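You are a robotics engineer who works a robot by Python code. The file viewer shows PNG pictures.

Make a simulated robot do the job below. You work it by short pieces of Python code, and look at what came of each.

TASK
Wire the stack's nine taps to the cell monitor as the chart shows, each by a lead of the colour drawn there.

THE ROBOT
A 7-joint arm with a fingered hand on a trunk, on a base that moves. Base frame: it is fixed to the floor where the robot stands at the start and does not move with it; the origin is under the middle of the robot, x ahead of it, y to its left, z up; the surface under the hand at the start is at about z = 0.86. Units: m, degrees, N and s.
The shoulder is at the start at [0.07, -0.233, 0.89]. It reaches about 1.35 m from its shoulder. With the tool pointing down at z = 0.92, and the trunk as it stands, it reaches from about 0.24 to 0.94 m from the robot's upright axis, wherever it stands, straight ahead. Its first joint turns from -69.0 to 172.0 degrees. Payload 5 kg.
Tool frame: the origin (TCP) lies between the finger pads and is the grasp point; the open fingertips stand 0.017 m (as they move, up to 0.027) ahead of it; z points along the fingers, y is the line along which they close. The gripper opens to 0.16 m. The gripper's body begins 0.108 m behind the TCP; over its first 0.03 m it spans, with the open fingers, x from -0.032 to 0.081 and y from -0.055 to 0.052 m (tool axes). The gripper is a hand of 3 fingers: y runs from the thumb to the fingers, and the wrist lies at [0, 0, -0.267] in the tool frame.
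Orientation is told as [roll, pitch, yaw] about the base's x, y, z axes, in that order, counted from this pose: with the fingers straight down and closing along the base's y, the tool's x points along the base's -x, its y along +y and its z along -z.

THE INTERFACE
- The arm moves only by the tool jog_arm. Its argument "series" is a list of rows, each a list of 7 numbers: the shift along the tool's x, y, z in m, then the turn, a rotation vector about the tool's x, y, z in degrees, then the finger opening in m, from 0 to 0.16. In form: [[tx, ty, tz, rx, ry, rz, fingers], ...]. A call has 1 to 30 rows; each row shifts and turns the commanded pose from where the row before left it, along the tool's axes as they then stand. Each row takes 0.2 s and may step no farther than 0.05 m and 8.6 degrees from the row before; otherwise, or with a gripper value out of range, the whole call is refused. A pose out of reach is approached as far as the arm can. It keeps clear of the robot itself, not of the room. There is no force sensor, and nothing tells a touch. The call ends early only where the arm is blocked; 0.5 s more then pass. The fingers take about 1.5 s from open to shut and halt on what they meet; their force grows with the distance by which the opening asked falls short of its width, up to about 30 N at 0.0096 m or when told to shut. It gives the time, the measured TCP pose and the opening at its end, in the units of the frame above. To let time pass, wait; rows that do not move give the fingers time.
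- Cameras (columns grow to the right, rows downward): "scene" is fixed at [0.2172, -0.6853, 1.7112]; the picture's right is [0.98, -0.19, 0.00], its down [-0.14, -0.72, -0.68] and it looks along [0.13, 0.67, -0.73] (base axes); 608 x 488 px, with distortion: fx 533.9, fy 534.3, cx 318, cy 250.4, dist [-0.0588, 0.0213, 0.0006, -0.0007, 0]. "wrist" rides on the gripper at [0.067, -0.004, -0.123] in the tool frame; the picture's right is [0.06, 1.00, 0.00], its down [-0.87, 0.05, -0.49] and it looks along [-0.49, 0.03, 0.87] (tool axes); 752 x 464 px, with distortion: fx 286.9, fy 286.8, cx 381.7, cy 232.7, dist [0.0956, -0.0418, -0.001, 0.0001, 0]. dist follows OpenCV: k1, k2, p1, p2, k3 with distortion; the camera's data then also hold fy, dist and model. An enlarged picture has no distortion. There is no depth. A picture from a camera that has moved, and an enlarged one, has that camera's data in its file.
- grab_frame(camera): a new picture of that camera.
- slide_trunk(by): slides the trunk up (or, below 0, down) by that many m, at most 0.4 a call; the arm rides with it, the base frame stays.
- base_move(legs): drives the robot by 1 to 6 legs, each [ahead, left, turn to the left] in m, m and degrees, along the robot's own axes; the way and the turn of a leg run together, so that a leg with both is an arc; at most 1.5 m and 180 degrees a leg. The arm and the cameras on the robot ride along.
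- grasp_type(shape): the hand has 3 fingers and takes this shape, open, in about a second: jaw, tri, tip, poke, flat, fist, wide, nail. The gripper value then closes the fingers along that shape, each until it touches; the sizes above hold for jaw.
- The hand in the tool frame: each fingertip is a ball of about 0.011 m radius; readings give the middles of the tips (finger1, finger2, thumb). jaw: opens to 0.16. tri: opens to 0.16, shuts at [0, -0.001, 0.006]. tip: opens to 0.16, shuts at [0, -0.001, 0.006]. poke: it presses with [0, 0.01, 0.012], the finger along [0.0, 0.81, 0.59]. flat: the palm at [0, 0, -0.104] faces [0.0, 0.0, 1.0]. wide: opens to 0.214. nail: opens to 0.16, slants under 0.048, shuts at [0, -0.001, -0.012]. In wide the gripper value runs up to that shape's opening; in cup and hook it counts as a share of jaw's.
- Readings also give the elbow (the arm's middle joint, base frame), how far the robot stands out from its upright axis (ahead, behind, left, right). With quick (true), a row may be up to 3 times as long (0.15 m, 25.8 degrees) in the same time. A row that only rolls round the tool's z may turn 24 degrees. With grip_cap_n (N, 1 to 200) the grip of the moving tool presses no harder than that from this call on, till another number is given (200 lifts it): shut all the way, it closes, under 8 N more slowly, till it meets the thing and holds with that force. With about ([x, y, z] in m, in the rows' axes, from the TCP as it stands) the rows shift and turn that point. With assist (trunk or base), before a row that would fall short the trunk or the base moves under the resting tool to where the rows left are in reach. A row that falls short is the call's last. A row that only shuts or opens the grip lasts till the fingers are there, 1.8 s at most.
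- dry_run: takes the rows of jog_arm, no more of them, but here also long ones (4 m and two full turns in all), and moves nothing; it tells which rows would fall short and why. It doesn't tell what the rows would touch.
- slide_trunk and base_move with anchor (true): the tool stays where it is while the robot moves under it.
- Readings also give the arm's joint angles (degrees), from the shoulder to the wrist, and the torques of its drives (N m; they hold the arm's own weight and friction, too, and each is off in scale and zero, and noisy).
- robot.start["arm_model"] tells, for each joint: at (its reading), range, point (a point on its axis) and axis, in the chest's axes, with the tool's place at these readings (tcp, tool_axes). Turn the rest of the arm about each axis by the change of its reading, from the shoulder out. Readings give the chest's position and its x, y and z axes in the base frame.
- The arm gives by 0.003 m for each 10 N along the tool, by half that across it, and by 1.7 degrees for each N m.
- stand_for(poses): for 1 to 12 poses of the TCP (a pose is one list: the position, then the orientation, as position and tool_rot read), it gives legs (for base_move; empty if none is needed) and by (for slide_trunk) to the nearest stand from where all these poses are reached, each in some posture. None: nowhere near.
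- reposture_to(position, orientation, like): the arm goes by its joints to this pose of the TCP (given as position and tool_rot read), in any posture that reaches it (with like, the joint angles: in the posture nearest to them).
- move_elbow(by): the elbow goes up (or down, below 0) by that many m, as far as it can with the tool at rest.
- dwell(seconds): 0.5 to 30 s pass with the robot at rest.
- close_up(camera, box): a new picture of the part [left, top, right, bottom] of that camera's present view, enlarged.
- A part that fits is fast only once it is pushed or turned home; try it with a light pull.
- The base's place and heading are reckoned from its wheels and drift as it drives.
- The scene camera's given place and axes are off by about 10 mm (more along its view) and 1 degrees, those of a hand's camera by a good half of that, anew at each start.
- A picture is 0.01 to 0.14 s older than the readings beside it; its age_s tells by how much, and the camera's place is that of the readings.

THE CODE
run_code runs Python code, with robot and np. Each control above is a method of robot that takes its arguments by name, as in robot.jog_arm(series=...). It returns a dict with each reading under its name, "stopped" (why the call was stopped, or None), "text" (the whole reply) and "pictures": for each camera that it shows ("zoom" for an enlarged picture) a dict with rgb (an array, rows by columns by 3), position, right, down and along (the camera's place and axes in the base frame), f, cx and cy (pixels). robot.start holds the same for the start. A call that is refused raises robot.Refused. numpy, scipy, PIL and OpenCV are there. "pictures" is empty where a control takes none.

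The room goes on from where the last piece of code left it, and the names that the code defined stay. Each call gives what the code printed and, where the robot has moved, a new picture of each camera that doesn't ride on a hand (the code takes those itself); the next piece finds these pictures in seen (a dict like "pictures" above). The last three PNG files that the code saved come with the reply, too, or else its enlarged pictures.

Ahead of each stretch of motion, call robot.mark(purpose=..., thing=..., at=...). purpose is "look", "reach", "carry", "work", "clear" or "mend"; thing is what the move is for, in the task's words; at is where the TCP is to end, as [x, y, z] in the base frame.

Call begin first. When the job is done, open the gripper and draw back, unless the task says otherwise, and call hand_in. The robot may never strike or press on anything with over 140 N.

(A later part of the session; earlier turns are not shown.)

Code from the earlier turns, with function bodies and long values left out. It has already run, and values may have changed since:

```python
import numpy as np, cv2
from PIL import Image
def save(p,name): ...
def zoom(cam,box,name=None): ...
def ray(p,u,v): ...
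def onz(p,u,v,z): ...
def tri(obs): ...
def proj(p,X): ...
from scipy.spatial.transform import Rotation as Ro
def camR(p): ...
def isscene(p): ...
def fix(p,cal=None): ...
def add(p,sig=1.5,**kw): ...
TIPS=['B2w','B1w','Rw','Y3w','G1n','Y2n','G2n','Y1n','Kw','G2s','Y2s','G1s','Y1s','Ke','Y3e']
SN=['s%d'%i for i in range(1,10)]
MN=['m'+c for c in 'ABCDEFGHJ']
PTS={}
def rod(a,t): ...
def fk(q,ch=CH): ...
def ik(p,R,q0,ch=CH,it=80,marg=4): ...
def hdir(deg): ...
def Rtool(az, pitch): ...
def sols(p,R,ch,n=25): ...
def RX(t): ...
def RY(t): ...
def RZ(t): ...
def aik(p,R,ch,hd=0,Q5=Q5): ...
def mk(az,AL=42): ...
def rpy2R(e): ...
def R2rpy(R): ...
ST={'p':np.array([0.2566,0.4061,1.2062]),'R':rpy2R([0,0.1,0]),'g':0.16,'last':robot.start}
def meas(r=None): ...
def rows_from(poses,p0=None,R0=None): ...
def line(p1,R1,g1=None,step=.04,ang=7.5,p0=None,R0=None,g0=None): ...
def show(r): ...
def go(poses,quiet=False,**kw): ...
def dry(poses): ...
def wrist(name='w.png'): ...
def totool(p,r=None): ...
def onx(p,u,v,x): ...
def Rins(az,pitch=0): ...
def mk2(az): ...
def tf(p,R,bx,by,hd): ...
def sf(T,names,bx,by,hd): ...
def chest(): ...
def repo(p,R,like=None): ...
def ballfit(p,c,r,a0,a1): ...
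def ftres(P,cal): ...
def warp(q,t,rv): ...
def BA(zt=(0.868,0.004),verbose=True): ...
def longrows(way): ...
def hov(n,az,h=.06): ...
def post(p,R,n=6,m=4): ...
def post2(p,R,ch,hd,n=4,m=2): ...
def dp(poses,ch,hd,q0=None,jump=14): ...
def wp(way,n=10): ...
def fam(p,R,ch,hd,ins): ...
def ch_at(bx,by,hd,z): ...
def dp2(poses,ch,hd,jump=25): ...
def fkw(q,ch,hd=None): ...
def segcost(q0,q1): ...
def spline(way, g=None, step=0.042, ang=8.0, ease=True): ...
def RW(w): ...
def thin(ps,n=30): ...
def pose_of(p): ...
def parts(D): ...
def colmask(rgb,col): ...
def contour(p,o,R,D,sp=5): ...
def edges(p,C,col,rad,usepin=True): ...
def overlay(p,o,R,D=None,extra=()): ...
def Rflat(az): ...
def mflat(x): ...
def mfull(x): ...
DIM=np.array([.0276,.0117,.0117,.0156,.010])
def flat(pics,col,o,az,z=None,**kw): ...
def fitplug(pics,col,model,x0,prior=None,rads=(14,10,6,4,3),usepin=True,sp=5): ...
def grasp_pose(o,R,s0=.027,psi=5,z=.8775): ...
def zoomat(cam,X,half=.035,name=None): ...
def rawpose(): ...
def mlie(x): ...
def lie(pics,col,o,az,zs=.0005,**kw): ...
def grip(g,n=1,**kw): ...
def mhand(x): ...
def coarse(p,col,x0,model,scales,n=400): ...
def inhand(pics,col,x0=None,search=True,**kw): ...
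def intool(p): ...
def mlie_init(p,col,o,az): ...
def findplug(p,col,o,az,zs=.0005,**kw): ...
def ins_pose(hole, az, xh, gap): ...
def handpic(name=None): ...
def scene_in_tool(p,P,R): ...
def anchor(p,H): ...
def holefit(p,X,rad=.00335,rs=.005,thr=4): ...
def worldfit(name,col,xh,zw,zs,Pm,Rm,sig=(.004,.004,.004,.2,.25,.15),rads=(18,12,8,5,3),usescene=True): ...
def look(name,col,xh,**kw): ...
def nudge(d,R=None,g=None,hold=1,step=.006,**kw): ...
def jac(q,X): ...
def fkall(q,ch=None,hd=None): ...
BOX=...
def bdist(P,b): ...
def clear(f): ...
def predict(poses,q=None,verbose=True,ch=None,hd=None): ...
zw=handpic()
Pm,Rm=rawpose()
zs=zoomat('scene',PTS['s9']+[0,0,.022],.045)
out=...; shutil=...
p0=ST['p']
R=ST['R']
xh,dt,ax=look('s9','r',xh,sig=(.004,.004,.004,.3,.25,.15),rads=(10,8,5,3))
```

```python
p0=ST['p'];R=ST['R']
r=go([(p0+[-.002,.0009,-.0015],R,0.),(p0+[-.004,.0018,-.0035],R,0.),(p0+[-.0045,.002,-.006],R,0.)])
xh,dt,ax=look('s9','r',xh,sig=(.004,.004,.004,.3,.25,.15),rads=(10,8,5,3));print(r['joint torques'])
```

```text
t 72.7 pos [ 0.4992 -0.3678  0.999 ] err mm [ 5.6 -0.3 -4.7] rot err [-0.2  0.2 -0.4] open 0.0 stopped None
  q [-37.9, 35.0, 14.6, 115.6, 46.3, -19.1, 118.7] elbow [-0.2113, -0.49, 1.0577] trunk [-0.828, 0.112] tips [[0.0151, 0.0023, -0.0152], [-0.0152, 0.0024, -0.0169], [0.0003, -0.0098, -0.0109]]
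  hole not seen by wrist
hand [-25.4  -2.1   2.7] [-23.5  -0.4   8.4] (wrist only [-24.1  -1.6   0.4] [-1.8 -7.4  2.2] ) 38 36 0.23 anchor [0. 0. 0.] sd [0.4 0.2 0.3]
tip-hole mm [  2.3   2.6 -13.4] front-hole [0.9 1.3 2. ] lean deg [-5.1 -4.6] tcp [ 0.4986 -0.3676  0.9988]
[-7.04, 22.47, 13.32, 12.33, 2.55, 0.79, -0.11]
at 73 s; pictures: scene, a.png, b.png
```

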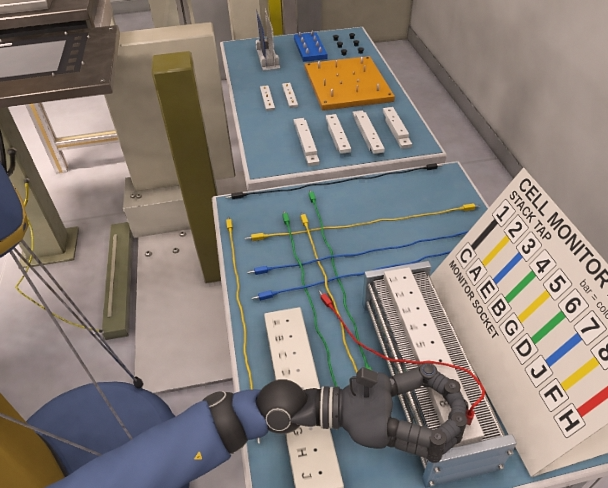

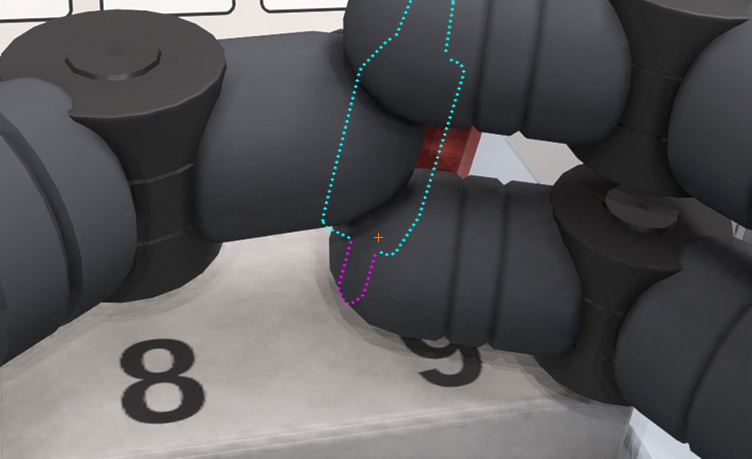

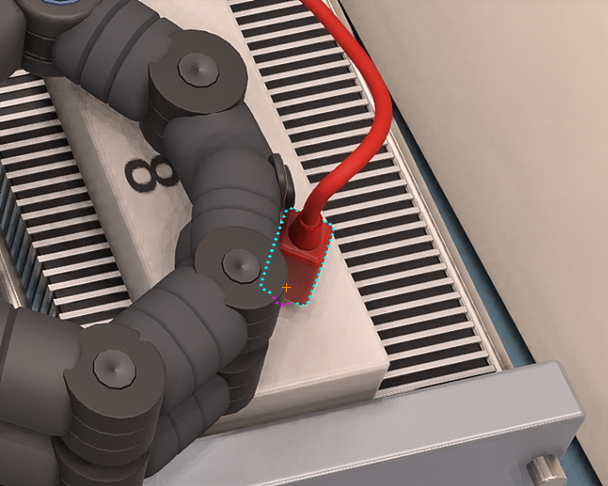

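```python
r=nudge([-.004,.001,.001],g=.018,hold=2)
def seated(name,col,pics,yaw0=0,free=False):
    H=PTS[name];best=None
    def model(x):
        R=Ro.from_rotvec([x[2],x[3],0]).as_matrix()@Rins(180+np.degrees(x[1]));return H+R[:,0]*x[0]+[x[4],x[5],0],R,DIM
    for g0 in (.001,.005,.009):
      for y in (-.5,0,.5):
        x0=np.array([g0,np.radians(yaw0)+y,0,0,0,0])
        try: x,info=fitplug(pics,col,model,x0,prior=lambda x:np.r_[x[2:4]/(.05 if free else .005),x[4:]/.0002],rads=(10,6,4,3),usepin=False)
        except Exception as e: continue
        if best is None or info['inl']>best[1]['inl']: best=(x,info)
    x,info=best;print(name,'gap mm',round(x[0]*1000,2),'yaw',round(np.degrees(x[1])),'tilt',np.round(np.degrees(x[2:4]),1),'off',np.round(x[4:]*1000,2),info['n'],info['inl'],info['med'],'sd',round(info['sd'][0]*1000,2))
    return model(x)[:2]
zs=zoomat('scene',PTS['s9']+[0,0,.018],.03);zw=handpic()
o,R=seated('s9','r',[zs],free=True)
Image.fromarray(overlay(zs,o,R,extra=[PTS['s9']])).save('b.png');Image.fromarray(overlay(zw,o,R,extra=[PTS['s9']])).save('a.png')
```

```text
t 74.0 pos [ 0.494  -0.3686  1.0002] err mm [ 4.4 -2.1 -4.5] rot err [-0.   0.3 -0.2] open 0.0162 stopped None
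  q [-38.6, 35.3, 14.3, 116.1, 47.1, -19.2, 118.8] elbow [-0.2171, -0.4946, 1.0625] trunk [-0.828, 0.112] tips [[0.015, 0.0191, -0.0118], [-0.0154, 0.0186, -0.0116], [-0.0001, -0.0206, -0.0132]]
s9 gap mm 8.33 yaw -28 tilt [-0.1  0.7] off [-0.  0.] 35 34 0.25 sd 1.05
at 74 s; pictures: scene, b.png, a.png
```

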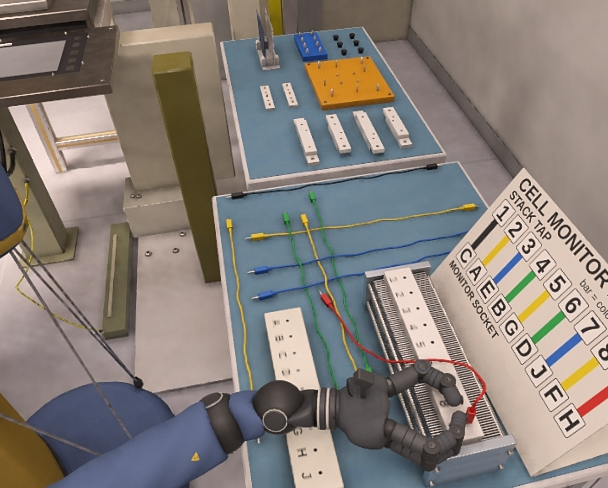

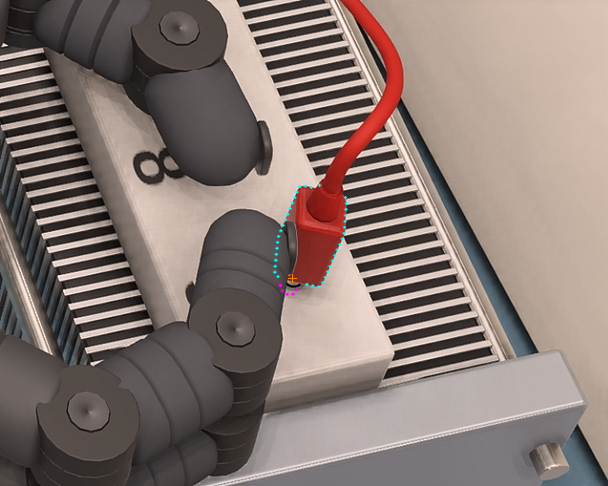

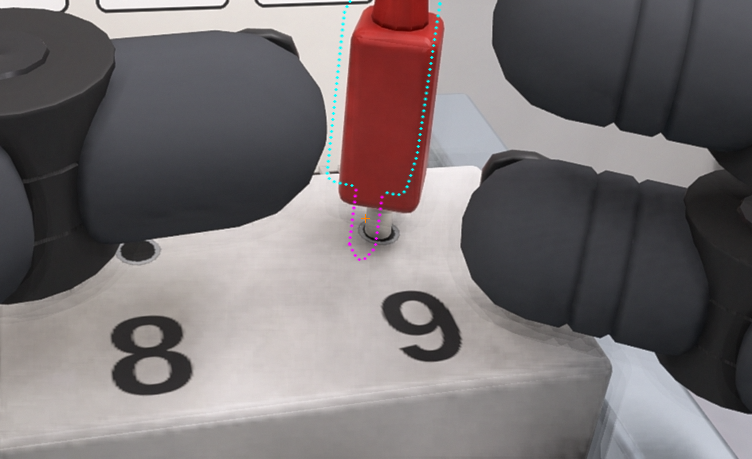

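```python
Pm,Rm=rawpose()
def standing(name,col,yaw0=0,show=True):
    H=PTS[name];zw=handpic();Pm,Rm=rawpose();zs=zoomat('scene',H+[0,0,.018],.035)
    N=SN if name[0]=='s' else MN;i=N.index(name);sh=[]
    for j in (i,i-1,i+1):
        if 0<=j<9:
            u=proj(zw,PTS[N[j]])[0]
            if 20<u[0]<730 and 20<u[1]<440:
                h=holefit(zw,PTS[N[j]])
                if h is not None and h[1]>(.8 if j!=i else .6):
                    o,d=ray(zw,*h[0]);sh.append((PTS[N[j]]-o)-((PTS[N[j]]-o)@d)*d)
    e=sh[0] if sh else np.zeros(3);a=dict(zw);a['position']=zw['position']+e
    o,R=seated(name,col,[a,zs],yaw0,free=True);P2=Pm+e
    print('anchors',np.round(np.array(sh)*1000,1).tolist(),'plug in tool',np.round(Rm.T@(o-P2)*1000,1),np.round(np.degrees(Ro.from_matrix(Rm.T@R).as_rotvec()),1),'tcp',P2)
    Image.fromarray(overlay(a,o,R,extra=[H])).save('a.png');Image.fromarray(overlay(zs,o,R,extra=[H])).save('b.png')
    return o,R,P2,Rm
o,R,P2,Rm=standing('s9','r',-25)
xh=np.r_[Rm.T@(o-P2),Ro.from_matrix(Rm.T@R).as_rotvec()]
x=inhand([handpic()['tool']],'r',xh,search=False)
```

```text
s9 gap mm 7.03 yaw -26 tilt [-1.2  1.7] off [0.04 0.08] 118 106 0.33 sd 0.15
anchors [[1.6, 1.7, 1.2]] plug in tool [-22.1  -0.5   6. ] [-10.5  -3.8   0.4] tcp [ 0.4953 -0.3665  1.0002]
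r in hand front [-23.1  -0.4   7.5] tip [-38.7  -0.6   6.8] rot [-11.1  -2.6   0.4] 99 88 0.24 sd [0.53 0.09 0.64] [0.8 2.5 0.2]
at 74 s; pictures: a.png, b.png
```

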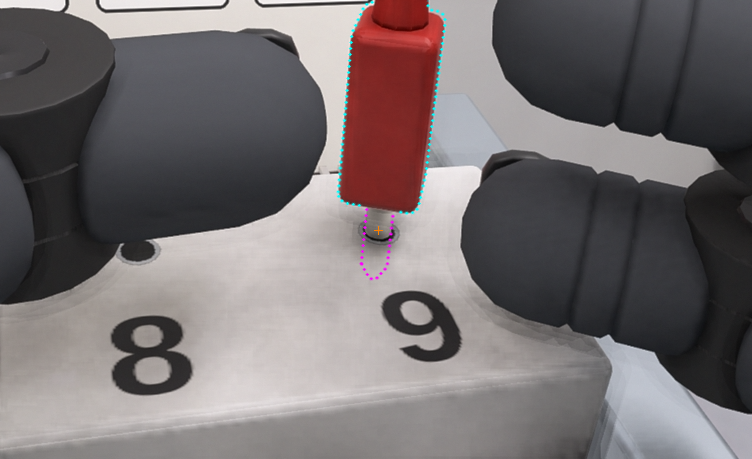

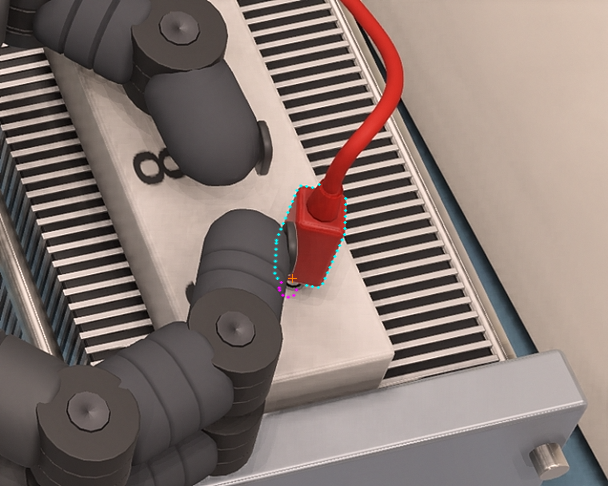

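```python
Rn=ST['R']@Ro.from_rotvec([0,np.radians(-2.5),0]).as_matrix();print(ST['R'][:,2],Rn[:,2])
r=nudge(ST['R']@[.0042,-.0005,.0045],R=Rn,hold=0)
r=grip(0.,grip_cap_n=16)
o,R,P2,Rm=standing('s9','r',-20);t0=r['joint torques']
r=nudge([0,0,-.006],step=.002,hold=0);print(t0,r['joint torques'])
o,R,P2,Rm=standing('s9','r',-20)
```

```text
[ 0.9652 -0.2577  0.0433] [ 0.9657 -0.2597 -0.0003]
t 74.6 pos [ 0.4989 -0.3675  1.0051] err mm [ 4.9 -0.6 -4. ] rot err [-0.3  0.1 -0.3] open 0.0163 stopped None
  q [-39.1, 36.2, 15.3, 117.3, 45.5, -22.9, 119.2] elbow [-0.2091, -0.5006, 1.0684] trunk [-0.828, 0.112] tips [[0.015, 0.0191, -0.0118], [-0.0151, 0.0194, -0.0115], [-0.0001, -0.0206, -0.0132]]
t 76.1 pos [ 0.4985 -0.3675  1.0051] err mm [ 4.5 -0.6 -4. ] rot err [-0.3  0.1 -0.3] open 0.0 stopped None
  q [-39.1, 36.2, 15.3, 117.4, 45.4, -22.9, 119.2] elbow [-0.2091, -0.5006, 1.0684] trunk [-0.828, 0.112] tips [[0.0145, 0.0049, -0.0135], [-0.0147, 0.0067, -0.0139], [0.0004, -0.0063, -0.0165]]
s9 gap mm 6.47 yaw -42 tilt [ 3.5 -1. ] off [ 0.02 -0.01] 30 29 0.2 sd 1.51
anchors [] plug in tool [-27.8   0.    4.5] [-26.5  -1.3   6. ] tcp [ 0.4975 -0.367   1.0056]
t 77.2 pos [ 0.498  -0.3686  0.9986] err mm [ 4.  -1.7 -4.5] rot err [-0.3  0.1 -0.3] open 0.0 stopped None
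  q [-38.8, 35.9, 15.0, 116.7, 45.4, -22.2, 119.4] elbow [-0.209, -0.4994, 1.0667] trunk [-0.828, 0.112] tips [[0.0155, 0.0054, -0.0129], [-0.0147, 0.0051, -0.0125], [-0.0003, -0.0062, -0.0149]]
[-5.53, 23.25, 12.17, 13.2, 2.0, 1.33, -0.17] [-6.03, 23.16, 12.87, 13.22, 1.86, 1.2, -0.06]
s9 gap mm 7.4 yaw -39 tilt [4.  1.7] off [ 0.05 -0.05] 31 29 0.25 sd 1.12
anchors [] plug in tool [-18.6  -0.2   3.8] [-23.1  -3.9   5.3] tcp [ 0.4984 -0.368   0.9973]
at 78 s; pictures: scene, a.png, b.png
```

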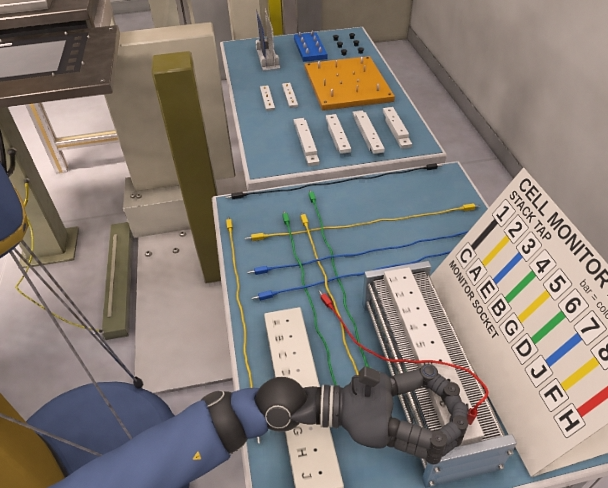

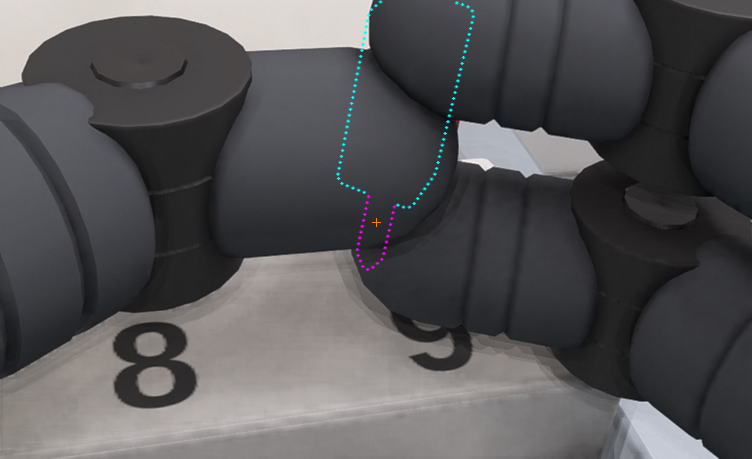

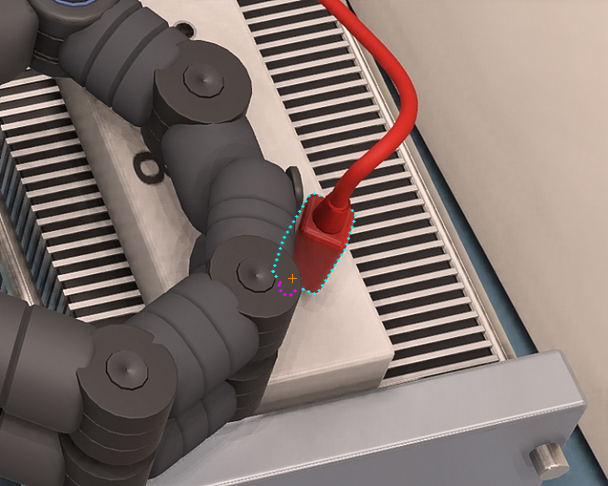

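```python
r=nudge([-.002,0,.002],g=.022,hold=3)
o,R,P2,Rm=standing('s9','r',-35)
tgt=np.array([-.0265,-.0018,-.011]);d=Rm.T@(o-P2)-tgt;print(d)
r=nudge(Rm@d,hold=0,step=.009)
o,R,P2,Rm=standing('s9','r',-35)
```

```text
t 81.5 pos [ 0.4951 -0.3669  1.0002] err mm [ 3.1  0.  -4.9] rot err [-0.3  0.1 -0.4] open 0.0211 stopped None
  q [-39.0, 35.8, 15.1, 117.1, 45.5, -22.4, 119.1] elbow [-0.2124, -0.5016, 1.0651] trunk [-0.828, 0.112] tips [[0.0154, 0.0215, -0.0124], [-0.0153, 0.0204, -0.0116], [-0.0001, -0.0224, -0.013]]
s9 gap mm 6.46 yaw -34 tilt [2.9 2.4] off [-0.05 -0.13] 117 106 0.42 sd 0.18
anchors [[2.1, 2.2, 1.5], [1.7, 2.8, 1.7]] plug in tool [-21.6   1.2   3.8] [-18.7  -3.8   4.1] tcp [ 0.4988 -0.3663  0.9993]
[0.0049 0.003  0.0148]
t 82.4 pos [ 0.5101 -0.3748  1.0065] err mm [ 4.6 -1.2 -3.6] rot err [-0.4  0.1 -0.2] open 0.0214 stopped None
  q [-38.4, 36.7, 16.0, 116.2, 44.3, -23.1, 120.2] elbow [-0.2007, -0.4983, 1.0688] trunk [-0.828, 0.112] tips [[0.0154, 0.0215, -0.0124], [-0.0153, 0.0204, -0.0116], [-0.0001, -0.0224, -0.013]]
s9 gap mm 7.18 yaw -36 tilt [2.7 2.6] off [ 0.08 -0.11] 140 124 0.24 sd 0.16
anchors [[1.4, 2.6, 0.3], [0.9, 2.4, 0.7]] plug in tool [-27.5  -1.7  -8.9] [-20.6  -4.    3.9] tcp [ 0.5105 -0.3722  1.006 ]
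at 82 s; pictures: scene, a.png, b.png
```

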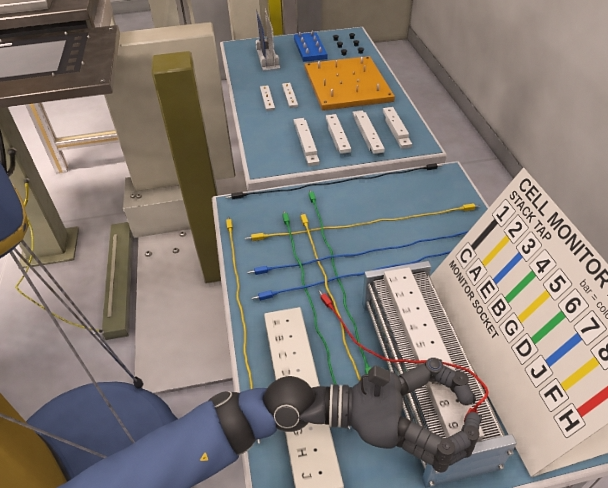

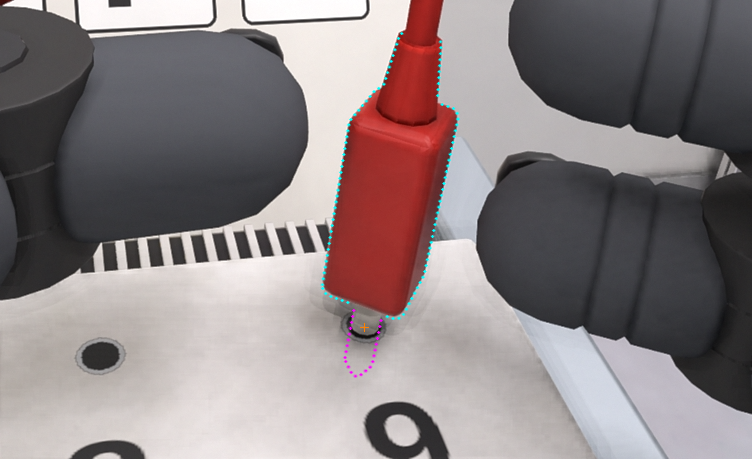

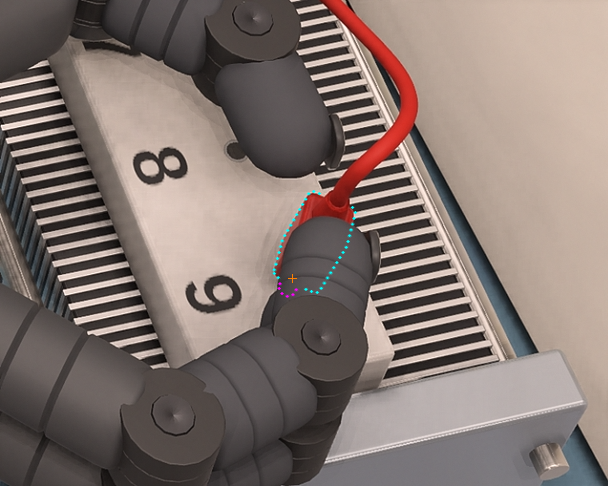

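```python
r=go([(ST['p']+Rm@[-.0007,0,.0028],ST['R'],.018)])
r=grip(0.,grip_cap_n=16)
o,R,P2,Rm=standing('s9','r',-20);t0=r['joint torques'];shutil.copy('a.png','c.png')
r=nudge([0,0,-.008],step=.002,hold=0);print(t0,r['joint torques'])
o,R,P2,Rm=standing('s9','r',-20)
```

```text
t 83.1 pos [ 0.5106 -0.3758  1.0046] err mm [ 2.4 -1.5 -4.8] rot err [-0.3  0.2 -0.3] open 0.0187 stopped None
  q [-38.3, 36.8, 16.1, 115.9, 44.1, -23.1, 120.4] elbow [-0.1995, -0.5018, 1.0681] trunk [-0.828, 0.112] tips [[0.0151, 0.019, -0.013], [-0.0148, 0.019, -0.0119], [-0.0001, -0.0188, -0.0143]]
t 84.2 pos [ 0.5105 -0.3757  1.0045] err mm [ 2.3 -1.4 -4.9] rot err [-0.3  0.2 -0.3] open 0.0067 stopped None
  q [-38.3, 36.8, 16.1, 116.0, 44.1, -23.1, 120.4] elbow [-0.1995, -0.5018, 1.0681] trunk [-0.828, 0.112] tips [[0.0147, 0.0093, -0.0099], [-0.0151, 0.0151, -0.0123], [-0.0004, -0.0199, -0.0134]]
s9 gap mm 7.58 yaw -28 tilt [-0.4  4.4] off [ 0.08 -0.02] 102 94 0.28 sd 0.28
anchors [[1.0, 1.3, 0.4], [0.8, 1.8, 0.7]] plug in tool [-25.3  -2.7 -11.9] [-12.5  -4.2   0.6] tcp [ 0.5134 -0.3736  1.0043]
t 85.3 pos [ 0.5109 -0.3742  1.0033] err mm [2.7 0.1 1.9] rot err [-0.  -0.2 -0.1] open 0.0036 stopped None
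  q [-38.2, 37.1, 15.5, 115.4, 44.6, -22.7, 121.0] elbow [-0.197, -0.502, 1.0684] trunk [-0.828, 0.112] tips [[0.015, 0.0084, -0.0114], [-0.0148, 0.013, -0.0111], [-0.0007, -0.0161, -0.0144]]
[-4.65, 24.48, 12.75, 12.77, 2.12, 1.38, -0.03] [-10.21, 19.59, 6.15, 5.5, -0.76, -2.15, -0.18]
s9 gap mm 6.57 yaw -12 tilt [-0.3  3.5] off [0.22 0.18] 83 62 0.59 sd 0.37
anchors [[1.7, 2.4, 0.7], [1.2, 2.3, 1.1]] plug in tool [-25.6  -1.7 -11.3] [ 3.4 -3.4  1.2] tcp [ 0.5129 -0.3724  1.0036]
at 85 s; pictures: scene, c.png, a.png, b.png
```

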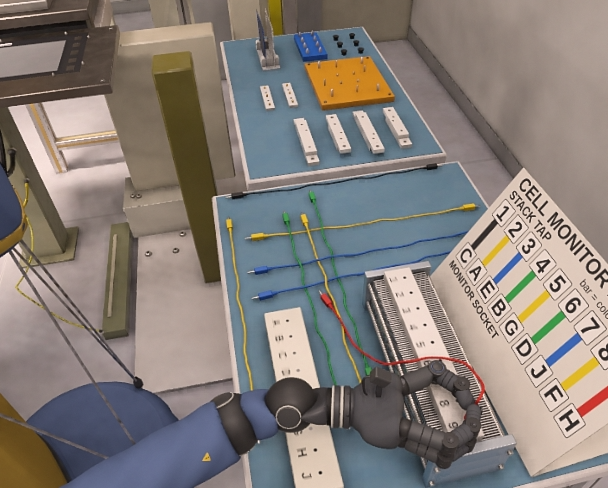

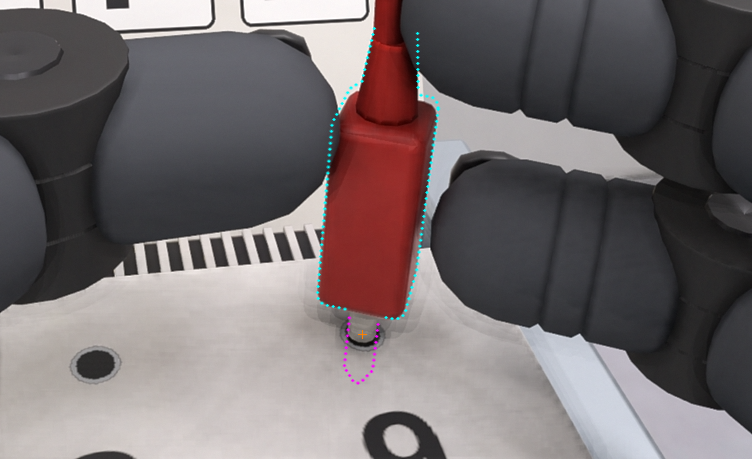

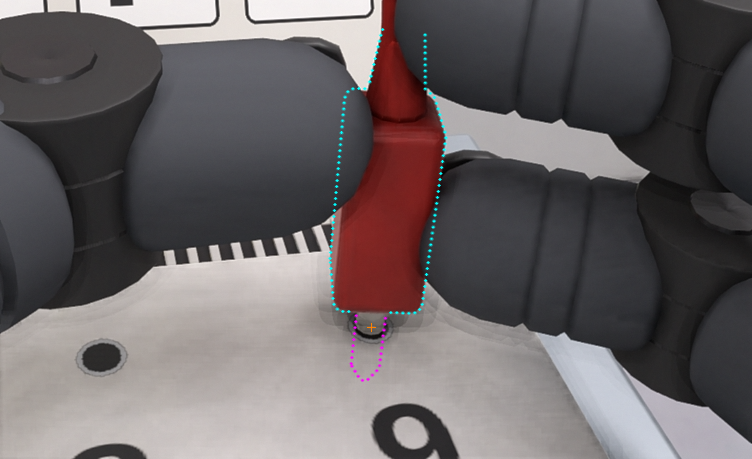

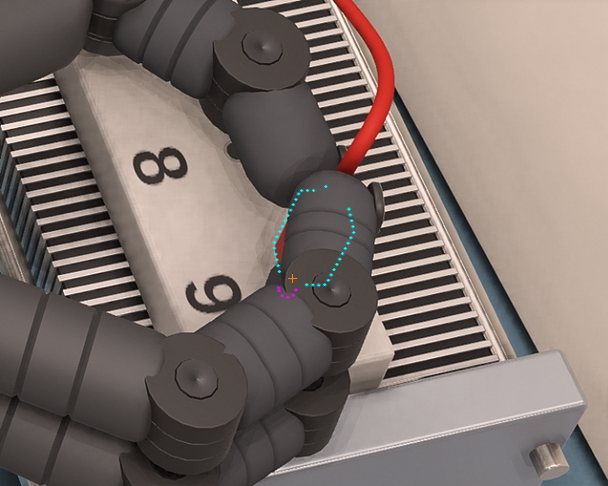

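```python
def force(t0,r):
    f=fkall(np.array(r['joint angles']));dt_=np.array(r['joint torques'])-np.array(t0);J=f['J'][:3].T
    w=np.array([.4,.4,.4,.5,1.5,1.5,0]);Fc=np.linalg.lstsq(J*w[:,None],-dt_*w,rcond=None)[0];print('  force on hand N',np.round(Fc,1));return Fc
force(t0,r)
r=go([(ST['p']+[-.0017,0,0],ST['R'],0.),(ST['p']+[-.0017,0,-.002],ST['R'],0.),(ST['p']+[-.0017,0,-.003],ST['R'],0.)],grip_cap_n=22);force(t0,r)
o,R,P2,Rm=standing('s9','r',-15)
```

```text
force on hand N [-4.1  1.  14.9]
t 86.4 pos [ 0.5118 -0.3747  1.0008] err mm [ 5.3 -0.4  2.4] rot err [-0.  -0.1 -0.3] open 0.0029 stopped None
  q [-38.1, 37.0, 15.4, 115.2, 44.6, -22.5, 121.1] elbow [-0.1975, -0.5021, 1.0698] trunk [-0.828, 0.112] tips [[0.015, 0.0084, -0.0114], [-0.0148, 0.013, -0.0111], [-0.0007, -0.0161, -0.0144]]
  force on hand N [-1.5  1.4 14. ]
s9 gap mm 4.76 yaw -9 tilt [ 2.2 -0.7] off [ 0.02 -0.07] 48 28 0.91 sd 0.47
anchors [[1.7, -0.6, 2.0], [1.4, 2.0, 1.4]] plug in tool [-23.5  -3.8 -12.8] [6.2 0.2 4.5] tcp [ 0.5131 -0.3754  0.9998]
at 86 s; pictures: scene, a.png, b.png
```

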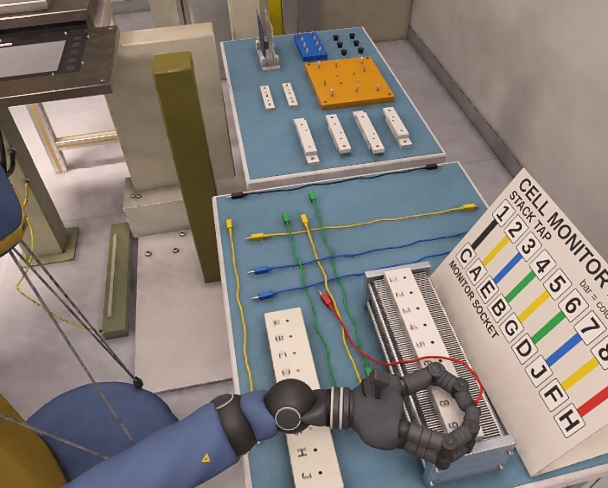

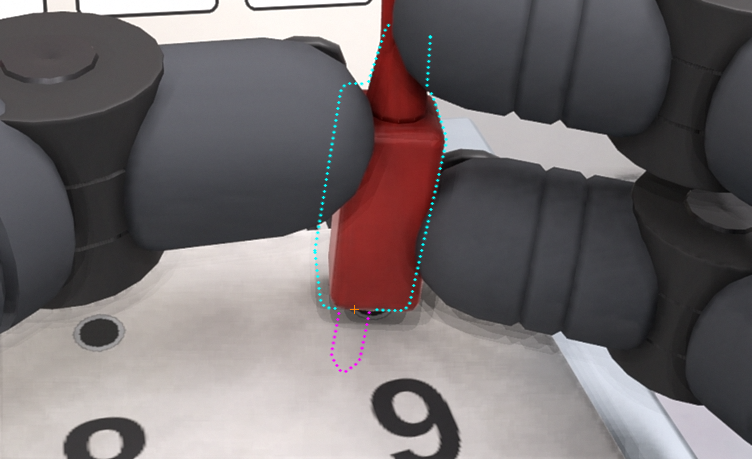

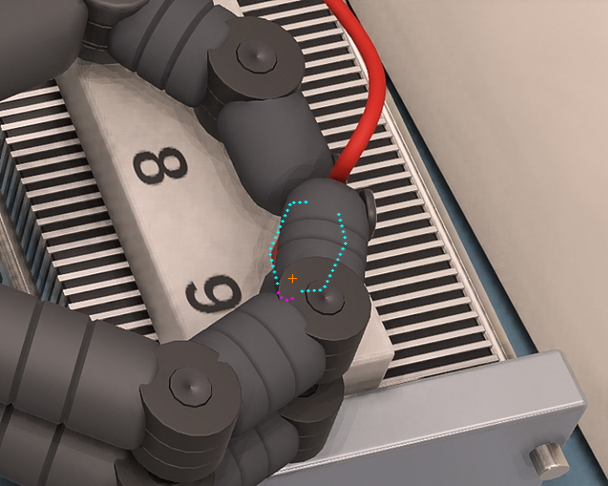

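```python
def standing(name,col,yaw0=0,show=True):
    H=PTS[name];zw=handpic();Pm,Rm=rawpose();zs=zoomat('scene',H+[0,0,.018],.035)
    N=SN if name[0]=='s' else MN;i=N.index(name);sh=[]
    for j in (i-1,i+1,i):
        if 0<=j<9 and (N[j] not in DONE or j==i):
            u=proj(zw,PTS[N[j]])[0]
            if 20<u[0]<730 and 20<u[1]<440:
                h=holefit(zw,PTS[N[j]])
                if h is not None and h[1]>(.85 if j!=i else .7):
                    o,d=ray(zw,*h[0]);sh.append((PTS[N[j]]-o)-((PTS[N[j]]-o)@d)*d)
    e=sh[0] if sh else np.zeros(3);a=dict(zw);a['position']=zw['position']+e
    o,R=seated(name,col,[a,zs],yaw0,free=True);P2=Pm+e
    print('anchors',np.round(np.array(sh)*1000,1).tolist(),'plug in tool',np.round(Rm.T@(o-P2)*1000,1),np.round(np.degrees(Ro.from_matrix(Rm.T@R).as_rotvec()),1),'tcp',P2)
    Image.fromarray(overlay(a,o,R,extra=[H])).save('a.png');Image.fromarray(overlay(zs,o,R,extra=[H])).save('b.png')
    return o,R,P2,Rm
DONE=set()
r=nudge([-.0005,0,-.006],step=.002,hold=0);force(t0,r)
o,R,P2,Rm=standing('s9','r',-15)
```

```text
t 87.4 pos [ 0.5096 -0.3756  0.9965] err mm [ 3.6 -1.3  4.1] rot err [ 0.1 -0.3 -0. ] open 0.0023 stopped None
  q [-38.0, 36.7, 15.2, 114.9, 44.6, -22.0, 121.1] elbow [-0.2018, -0.5001, 1.0671] trunk [-0.828, 0.112] tips [[0.015, 0.0084, -0.0114], [-0.0148, 0.013, -0.0111], [-0.0007, -0.0161, -0.0144]]
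  force on hand N [-2.  -0.4 20.8]
s9 gap mm -0.22 yaw -14 tilt [ 3.2 -1.2] off [ 0.02 -0.07] 28 22 0.72 sd 0.38
anchors [] plug in tool [-24.9  -4.4  -9.6] [1.7 0.1 5.5] tcp [ 0.5098 -0.3749  0.9962]
at 87 s; pictures: scene, a.png, b.png
```

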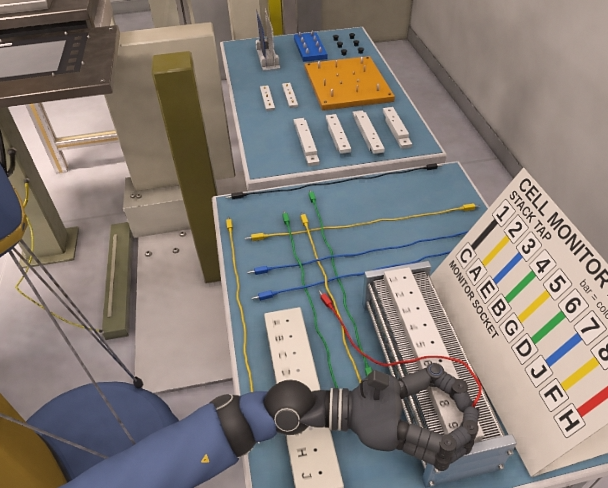

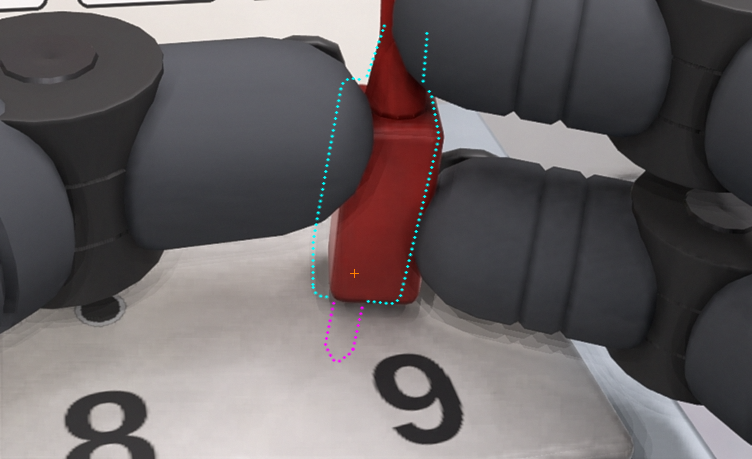

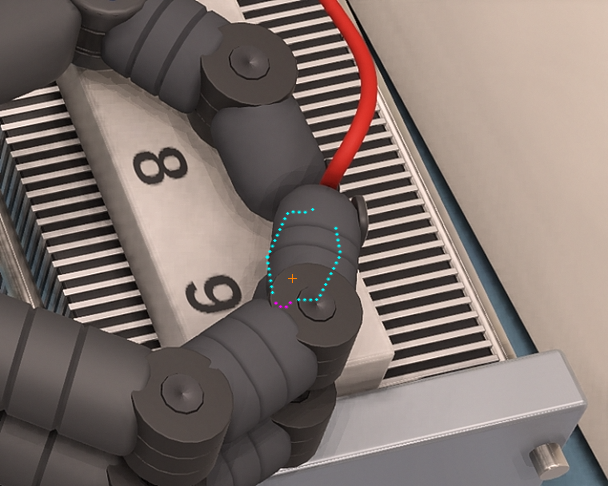

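```python
r=nudge([0,0,.0105],step=.004,hold=0);force(t0,r)
robot.mark(purpose='clear',thing='red lead',at=[0.49,-0.37,1.0])
p0=ST['p'];R=ST['R']
r=go([(p0+[0,0,-.001],R,.02),(p0-R[:,2]*.008+[0,0,.001],R,.02),(p0-R[:,2]*.02+[0,0,.003],R,.02)])
o,R,P2,Rm=standing('s9','r',-15)
```

```text
t 88.4 pos [ 0.5094 -0.3754  0.997 ] err mm [ 3.4 -1.1 -5.9] rot err [-0.1  0.1 -0.3] open 0.0024 stopped None
  q [-38.3, 36.6, 15.6, 115.5, 44.4, -22.5, 120.7] elbow [-0.2019, -0.5012, 1.0671] trunk [-0.828, 0.112] tips [[0.015, 0.0084, -0.0114], [-0.0148, 0.013, -0.0111], [-0.0007, -0.0161, -0.0144]]
  force on hand N [ 0.8  2.1 -0.4]
t 89.5 pos [ 0.4896 -0.3691  1.0023] err mm [ 2.9  0.1 -3.6] rot err [-0.2  0.2 -0.2] open 0.0197 stopped None
  q [-39.8, 35.4, 15.7, 117.7, 45.2, -22.3, 119.1] elbow [-0.219, -0.4985, 1.0661] trunk [-0.828, 0.112] tips [[0.0159, 0.0205, -0.012], [-0.0145, 0.021, -0.0122], [0.0004, -0.023, -0.0129]]
s9 gap mm -0.29 yaw -11 tilt [ 0.9 -1.8] off [-0.06  0.06] 32 32 0.46 sd 0.83
anchors [] plug in tool [-29.6  -6.4  10.8] [4.  1.8 3.8] tcp [ 0.4899 -0.3709  1.0009]
at 89 s; pictures: scene, a.png, b.png
```

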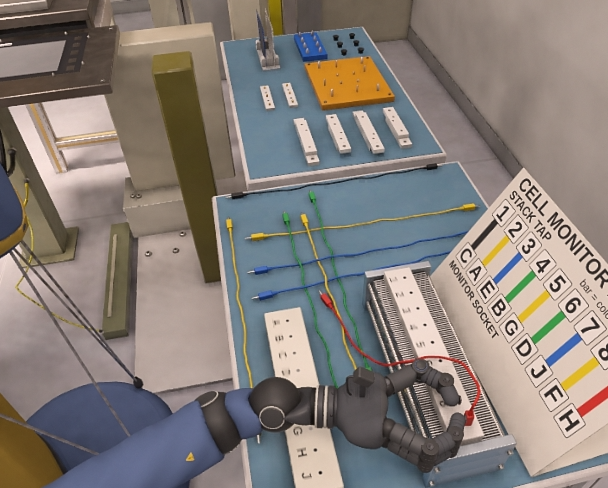

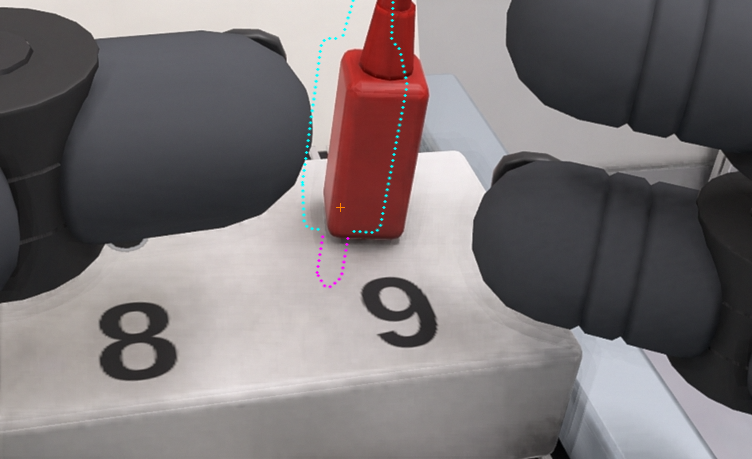

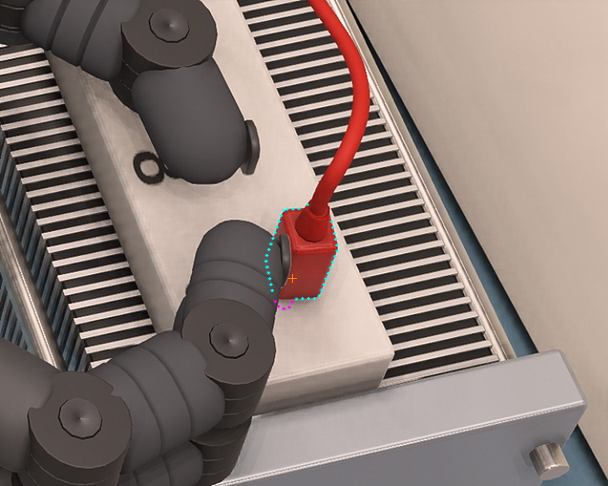

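```python
DONE.add('s9')
zoomat('wrist',PTS['s9']+[.002,.002,.004],.012,'a.png')
def addholes(names,verbose=True):
    n=0
    w=robot.grab_frame(camera='wrist')['pictures']['wrist'];W=fix(w)
    for nm in names:
        u=proj(W,PTS[nm])[0]
        if nm in DONE or not(5<u[0]<747 and 5<u[1]<459) or (PTS[nm]-W['position'])@W['along']<.03: continue
        c=np.clip(u,[63,39],[752-63,464-39]);z=zoom('wrist',[int(c[0]-62),int(c[1]-38),int(c[0]+62),int(c[1]+38)]);h=holefit(fix(z),PTS[nm],rs=.006)
        if h is not None and h[1]>.85: add(z,2,**{nm:tuple(h[0])});n+=1
    if verbose: print('added',n)
addholes(SN)
for st in [(-.47,.13,62,1.437),(-.47,.13,62,1.50),(-.47,.17,65,1.5),(-.47,.1,72,1.5),(-.42,.15,60,1.53)]:
    ch=ch_at(*st);print(st)
    for n,az in [('s8',148),('s6',148),('s4',148),('s1',148),('mJ',218),('mH',160),('mF',148),('mA',148)]:
        p,R=PTS[n]+Rins(az)@[.026,0,.011],Rins(az);a=aik(p,R,ch,st[2]);a=a[(a[:,2]>-30)&(a[:,1]<95)]
        c=np.array([clear(fkall(r_[:7],ch,st[2]))[0] for r_ in a]);k=(c>=12)&(a[:,10]>5)
        if k.any():
            b=a[k];row=b[b[:,10].argmax()];print('   ',n,k.sum(),'of',len(a),np.round(row[:7]).astype(int),np.round(row[7:10],2),round(row[10]),'elbow z range',np.round([b[:,9].min(),b[:,9].max()],2),'q3',np.round([b[:,2].min(),b[:,2].max()]))
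        else: print('   ',n,'none',c.max())
```

```text
added 1
(-0.47, 0.13, 62, 1.437)
    s8 none 25
    s6 14 of 91 [ 153   81  110  103   58  -98 -140] [ 0.28 -0.15  1.48] 17 elbow z range [1.45 1.49] q3 [102. 137.]
    s4 65 of 93 [-21  10  52 107  46 -24  98] [-0.2  -0.13  0.92] 33 elbow z range [0.88 1.49] q3 [ 52. 141.]
    s1 74 of 94 [-12   8  46 109  52 -20  87] [-0.18 -0.04  0.89] 31 elbow z range [0.88 1.47] q3 [ 25. 142.]
    mJ 30 of 40 [-45   6  90  78 -62  43 106] [-0.33 -0.31  1.05] 21 elbow z range [1.   1.16] q3 [ 66. 103.]
    mH 57 of 65 [ 12  -5 129 111 -48 -11  93] [-0.21  0.18  0.88] 18 elbow z range [0.88 1.14] q3 [ 37. 141.]
    mF 48 of 70 [-44  -2  40 116  56 -17 113] [-0.4  -0.25  1.02] 21 elbow z range [0.9  1.09] q3 [ 24. 141.]
    mA 23 of 40 [-31  -4  30 121  66 -11  93] [-0.37 -0.13  0.94] 18 elbow z range [0.92 1.07] q3 [ 21. 140.]
(-0.47, 0.13, 62, 1.5)
    s8 35 of 73 [-29  11  58  96  36 -18 115] [-0.22 -0.2   1.01] 34 elbow z range [0.94 1.46] q3 [ 58. 133.]
    s6 39 of 78 [-19   7  61  99  34 -16 103] [-0.22 -0.11  0.97] 30 elbow z range [0.94 1.49] q3 [ 61. 138.]
    s4 64 of 89 [-24  12  46 101  50 -20 104] [-0.2  -0.15  0.99] 34 elbow z range [0.94 1.49] q3 [-29. 142.]
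    s1 81 of 103 [-14   8  42 102  54 -17  94] [-0.19 -0.06  0.96] 30 elbow z range [0.94 1.47] q3 [-17. 142.]
    mJ 36 of 51 [-45   8  85  70 -62  47  99] [-0.31 -0.31  1.11] 21 elbow z range [1.07 1.22] q3 [57. 98.]
    mH 61 of 73 [-47  -5  50 105  34  -1 128] [-0.44 -0.25  1.1 ] 18 elbow z range [0.94 1.2 ] q3 [ 27. 141.]
    mF 47 of 69 [-43  -1  37 109  58 -12 117] [-0.38 -0.24  1.07] 22 elbow z range [0.96 1.13] q3 [ 20. 141.]
    mA 24 of 39 [-30  -4  29 113  66  -8  99] [-0.37 -0.13  1.  ] 18 elbow z range [0.98 1.11] q3 [ 19. 141.]
(-0.47, 0.17, 65, 1.5)
    s8 38 of 63 [-32  10  65  93  32 -16 119] [-0.22 -0.17  1.03] 33 elbow z range [0.95 1.44] q3 [ 50. 131.]
    s6 34 of 71 [-25   8  63  97  34 -17 110] [-0.22 -0.11  0.99] 31 elbow z range [0.94 1.46] q3 [ 63. 141.]
    s4 55 of 74 [-29  12  51  99  48 -21 110] [-0.2  -0.14  1.01] 35 elbow z range [0.94 1.48] q3 [ 47. 140.]
    s1 71 of 91 [-19   9  47 102  52 -18  99] [-0.19 -0.05  0.97] 32 elbow z range [0.94 1.48] q3 [-26. 141.]
    mJ 34 of 54 [-48  11  86  61 -66  53  94] [-0.27 -0.29  1.14] 18 elbow z range [1.11 1.22] q3 [61. 95.]
    mH 55 of 64 [  5  -5 129 101 -44  -3  92] [-0.23  0.17  0.94] 18 elbow z range [0.94 1.2 ] q3 [ 36. 140.]
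    mF 55 of 68 [-45  -3  43 106  54 -12 122] [-0.39 -0.21  1.09] 20 elbow z range [0.95 1.17] q3 [ 22. 142.]
    mA 28 of 45 [-34  -5  33 112  64  -9 104] [-0.37 -0.11  1.02] 18 elbow z range [0.99 1.07] q3 [ 22. 141.]
(-0.47, 0.1, 72, 1.5)
    s8 33 of 61 [ 12   8 116  97 -12 -11  78] [-0.09  0.15  0.96] 31 elbow z range [0.94 1.03] q3 [ 65. 129.]
    s6 33 of 69 [ 21   6 117 100 -14 -11  71] [-0.08  0.24  0.98] 29 elbow z range [0.94 1.45] q3 [ 70. 139.]
    s4 51 of 67 [-28   9  53 100  52 -22 107] [-0.19 -0.17  1.  ] 32 elbow z range [0.94 1.14] q3 [ 50. 141.]
    s1 64 of 81 [-17   6  52 102  54 -17  95] [-0.19 -0.06  0.96] 29 elbow z range [0.94 1.47] q3 [ 31. 142.]
    mJ 34 of 49 [-46   2  93  68 -64  48  98] [-0.3  -0.3   1.11] 20 elbow z range [1.08 1.21] q3 [ 64. 104.]
    mH 40 of 63 [  7  -8 132 104 -40  -2  92] [-0.26  0.15  0.94] 15 elbow z range [0.94 1.2 ] q3 [ 34. 142.]
    mF 38 of 64 [-47  -3  39 108  64 -15 121] [-0.36 -0.27  1.1 ] 19 elbow z range [0.96 1.14] q3 [ 26. 141.]
    mA 23 of 39 [-31  -8  36 113  68  -9 101] [-0.36 -0.14  1.01] 15 elbow z range [0.99 1.08] q3 [ 27. 141.]
(-0.42, 0.15, 60, 1.53)
    s8 49 of 79 [-34  10  53  96  40 -16 119] [-0.21 -0.21  1.06] 32 elbow z range [0.97 1.51] q3 [ 43. 140.]
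    s6 47 of 84 [-31  10  47  99  46 -17 114] [-0.2  -0.19  1.05] 33 elbow z range [0.97 1.51] q3 [ 47. 136.]
    s4 63 of 92 [-27   9  42 102  52 -18 108] [-0.19 -0.16  1.03] 32 elbow z range [0.97 1.5 ] q3 [-25. 141.]
    s1 69 of 98 [-18   6  38 104  56 -15  97] [-0.18 -0.07  0.99] 28 elbow z range [0.97 1.46] q3 [-27. 141.]
    mJ 36 of 56 [-46   8  81  67 -64  51  94] [-0.28 -0.3   1.15] 20 elbow z range [1.12 1.24] q3 [54. 92.]
    mH 51 of 75 [-49  -7  46 103  36   4 130] [-0.42 -0.24  1.14] 16 elbow z range [0.97 1.23] q3 [ 24. 142.]
    mF 36 of 60 [-46  -2  32 107  60  -9 121] [-0.37 -0.23  1.11] 20 elbow z range [1.   1.16] q3 [ 17. 142.]
    mA 16 of 31 [-33  -6  25 112  66  -4 103] [-0.36 -0.12  1.04] 17 elbow z range [1.03 1.11] q3 [ 16. 141.]
at 89 s; pictures: a.png
```

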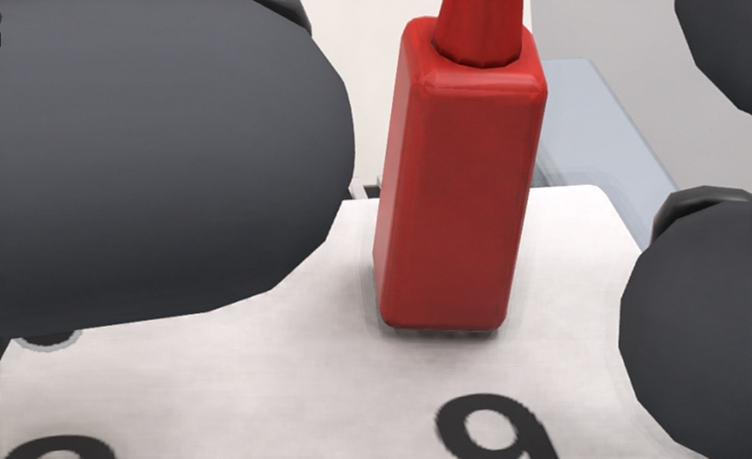

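```python
sd=BA(zt=(.867,.01))
print(PTS['s9'],PTS['s1'],PTS['mJ'],PTS['mA'])
zs=fix(zoom('scene',[280,265,390,365],'a.png'))
zoom('scene',[215,170,500,440],'b.png')
```

```text
cost 17.06586277811272 358 drift [-0.592  -0.0618] 0.025245543365294616
scene [ 3.596  -1.1438 11.0944] [1.0218 0.0402 1.1265] sd [3.0435 2.1441 1.9175] [0.1043 0.1285 0.1229]
wrist [-6.5366 -4.0053  5.0528] [ 0.3017 -0.255  -0.0222] sd [0.4735 0.4126 1.4108] [0.1126 0.1286 0.1195]
stops [[-0.04, 0.15, 0.15, 0.14, -0.02, 0.01], [0.01, 0.14, 0.15, 0.03, -0.02, 0.02], [-0.1, -0.13, 0.59, -0.04, 0.02, -0.0], [0.04, -0.15, -1.04, -0.06, 0.04, 0.03], [0.09, -0.01, -0.14, -0.04, -0.01, -0.01]]
[ 0.5011 -0.3715  0.9699] [ 0.5012 -0.0833  0.97  ] [ 0.2809 -0.3716  0.9051] [ 0.2809 -0.0833  0.9051]
at 89 s; pictures: a.png, b.png
```

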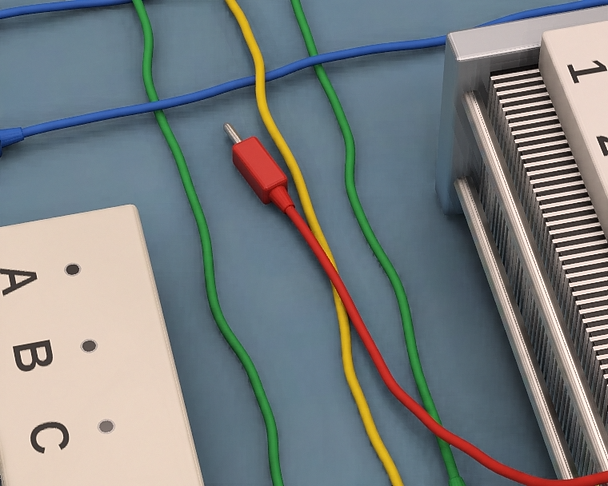

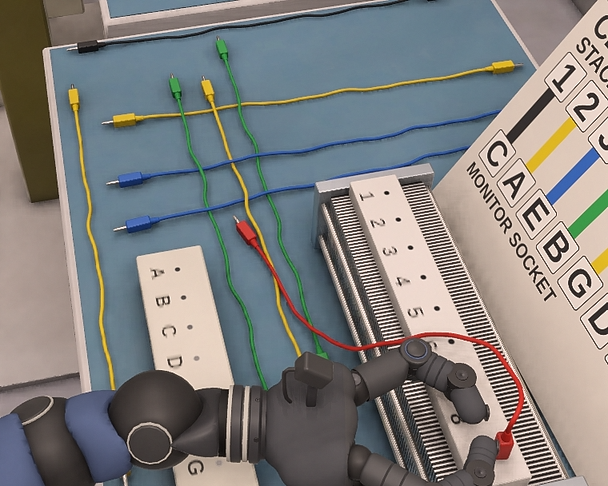

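```python
ZP=float(np.mean([PTS[n][2] for n in TIPS]));print(ZP)
def sceneplug(p,col,tipuv,reluv):
    a=onz(p,*tipuv,ZP);b=onz(p,*reluv,ZP);d=(b-a)/np.linalg.norm(b-a)
    return findplug(p,col,a+d*DIM[3],np.degrees(np.arctan2(d[1],d[0])),rads=(8,5,3),sp=3)
oR,RR=sceneplug(zs,'r',(226,124),(290,209))
def handballs(g=.016):
    h=(g-.02)/2;B=[]
    def cap(a,b,ra,rb,n=5):
        for t in np.linspace(0,1,n): B.append([*(np.array(a)*(1-t)+np.array(b)*t),ra*(1-t)+rb*t])
    for x in (.015,-.015):
        cap([x,.020+h,-.012],[x,.043+h,-.024],.0108,.0135);cap([x,.043+h,-.024],[x,.059+h*.7,-.062],.0135,.017);cap([x,.059+h*.7,-.062],[x,.04,-.11],.017,.018)
    cap([0,-.0225-h,-.0135],[0,-.0453-h,-.024],.0125,.016);cap([0,-.0453-h,-.024],[0,-.0625-h*.7,-.0637],.016,.023);cap([0,-.0625-h*.7,-.0637],[0,-.04,-.12],.021,.021)
    cap([0,-.02,-.14],[0,.02,-.14],.035,.035,3);B.append([.068,-.005,-.128,.02]);B.append([-.04,0,-.185,.02])
    return np.array(B)
BOX.update({'monitor':([.2415,-.397,.86],[.3115,-.058,.905]),'stack':([.439,-.42,.86],[.565,-.034,.956]),'strip':([.467,-.397,.9],[.519,-.058,.970])})
def handclear(p,R,g=.016,skip=('table',)):
    B=handballs(g);P=p+B[:,:3]@R.T
    d={k:round(float((bdist(P,b)-B[:,3]).min())*1000,1) for k,b in BOX.items() if k in('monitor','stack','strip')}
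    for n in DONE: d[n]=round(float((bdist(P,(PTS[n]+[-.007,-.007,0],PTS[n]+[.007,.007,.038]))-B[:,3]).min())*1000,1)
    return sorted(d.items(),key=lambda t:t[1])[:3]
def grasp_pose(o,R,s0=.0225,psi=0,dz=.0022):
    az=np.degrees(np.arctan2(R[1,0],R[0,0]));Rt=Rtool(az+psi,0)
    p=o+R[:,0]*s0+[0,0,dz]
    return p,az+psi
pg,azg=grasp_pose(oR,RR);print(pg,azg,handclear(pg,Rtool(azg,0)))
```

```text
0.8660799281798717
r front [ 0.364  -0.0083  0.8661] az -72.8 pitch 1.5 71 64 0.36
[ 0.3706 -0.0298  0.8688] -72.8334601735073 [('stack', 1.4), ('monitor', 2.6), ('strip', 36.9)]
at 89 s; pictures: none, as the robot has not moved
```

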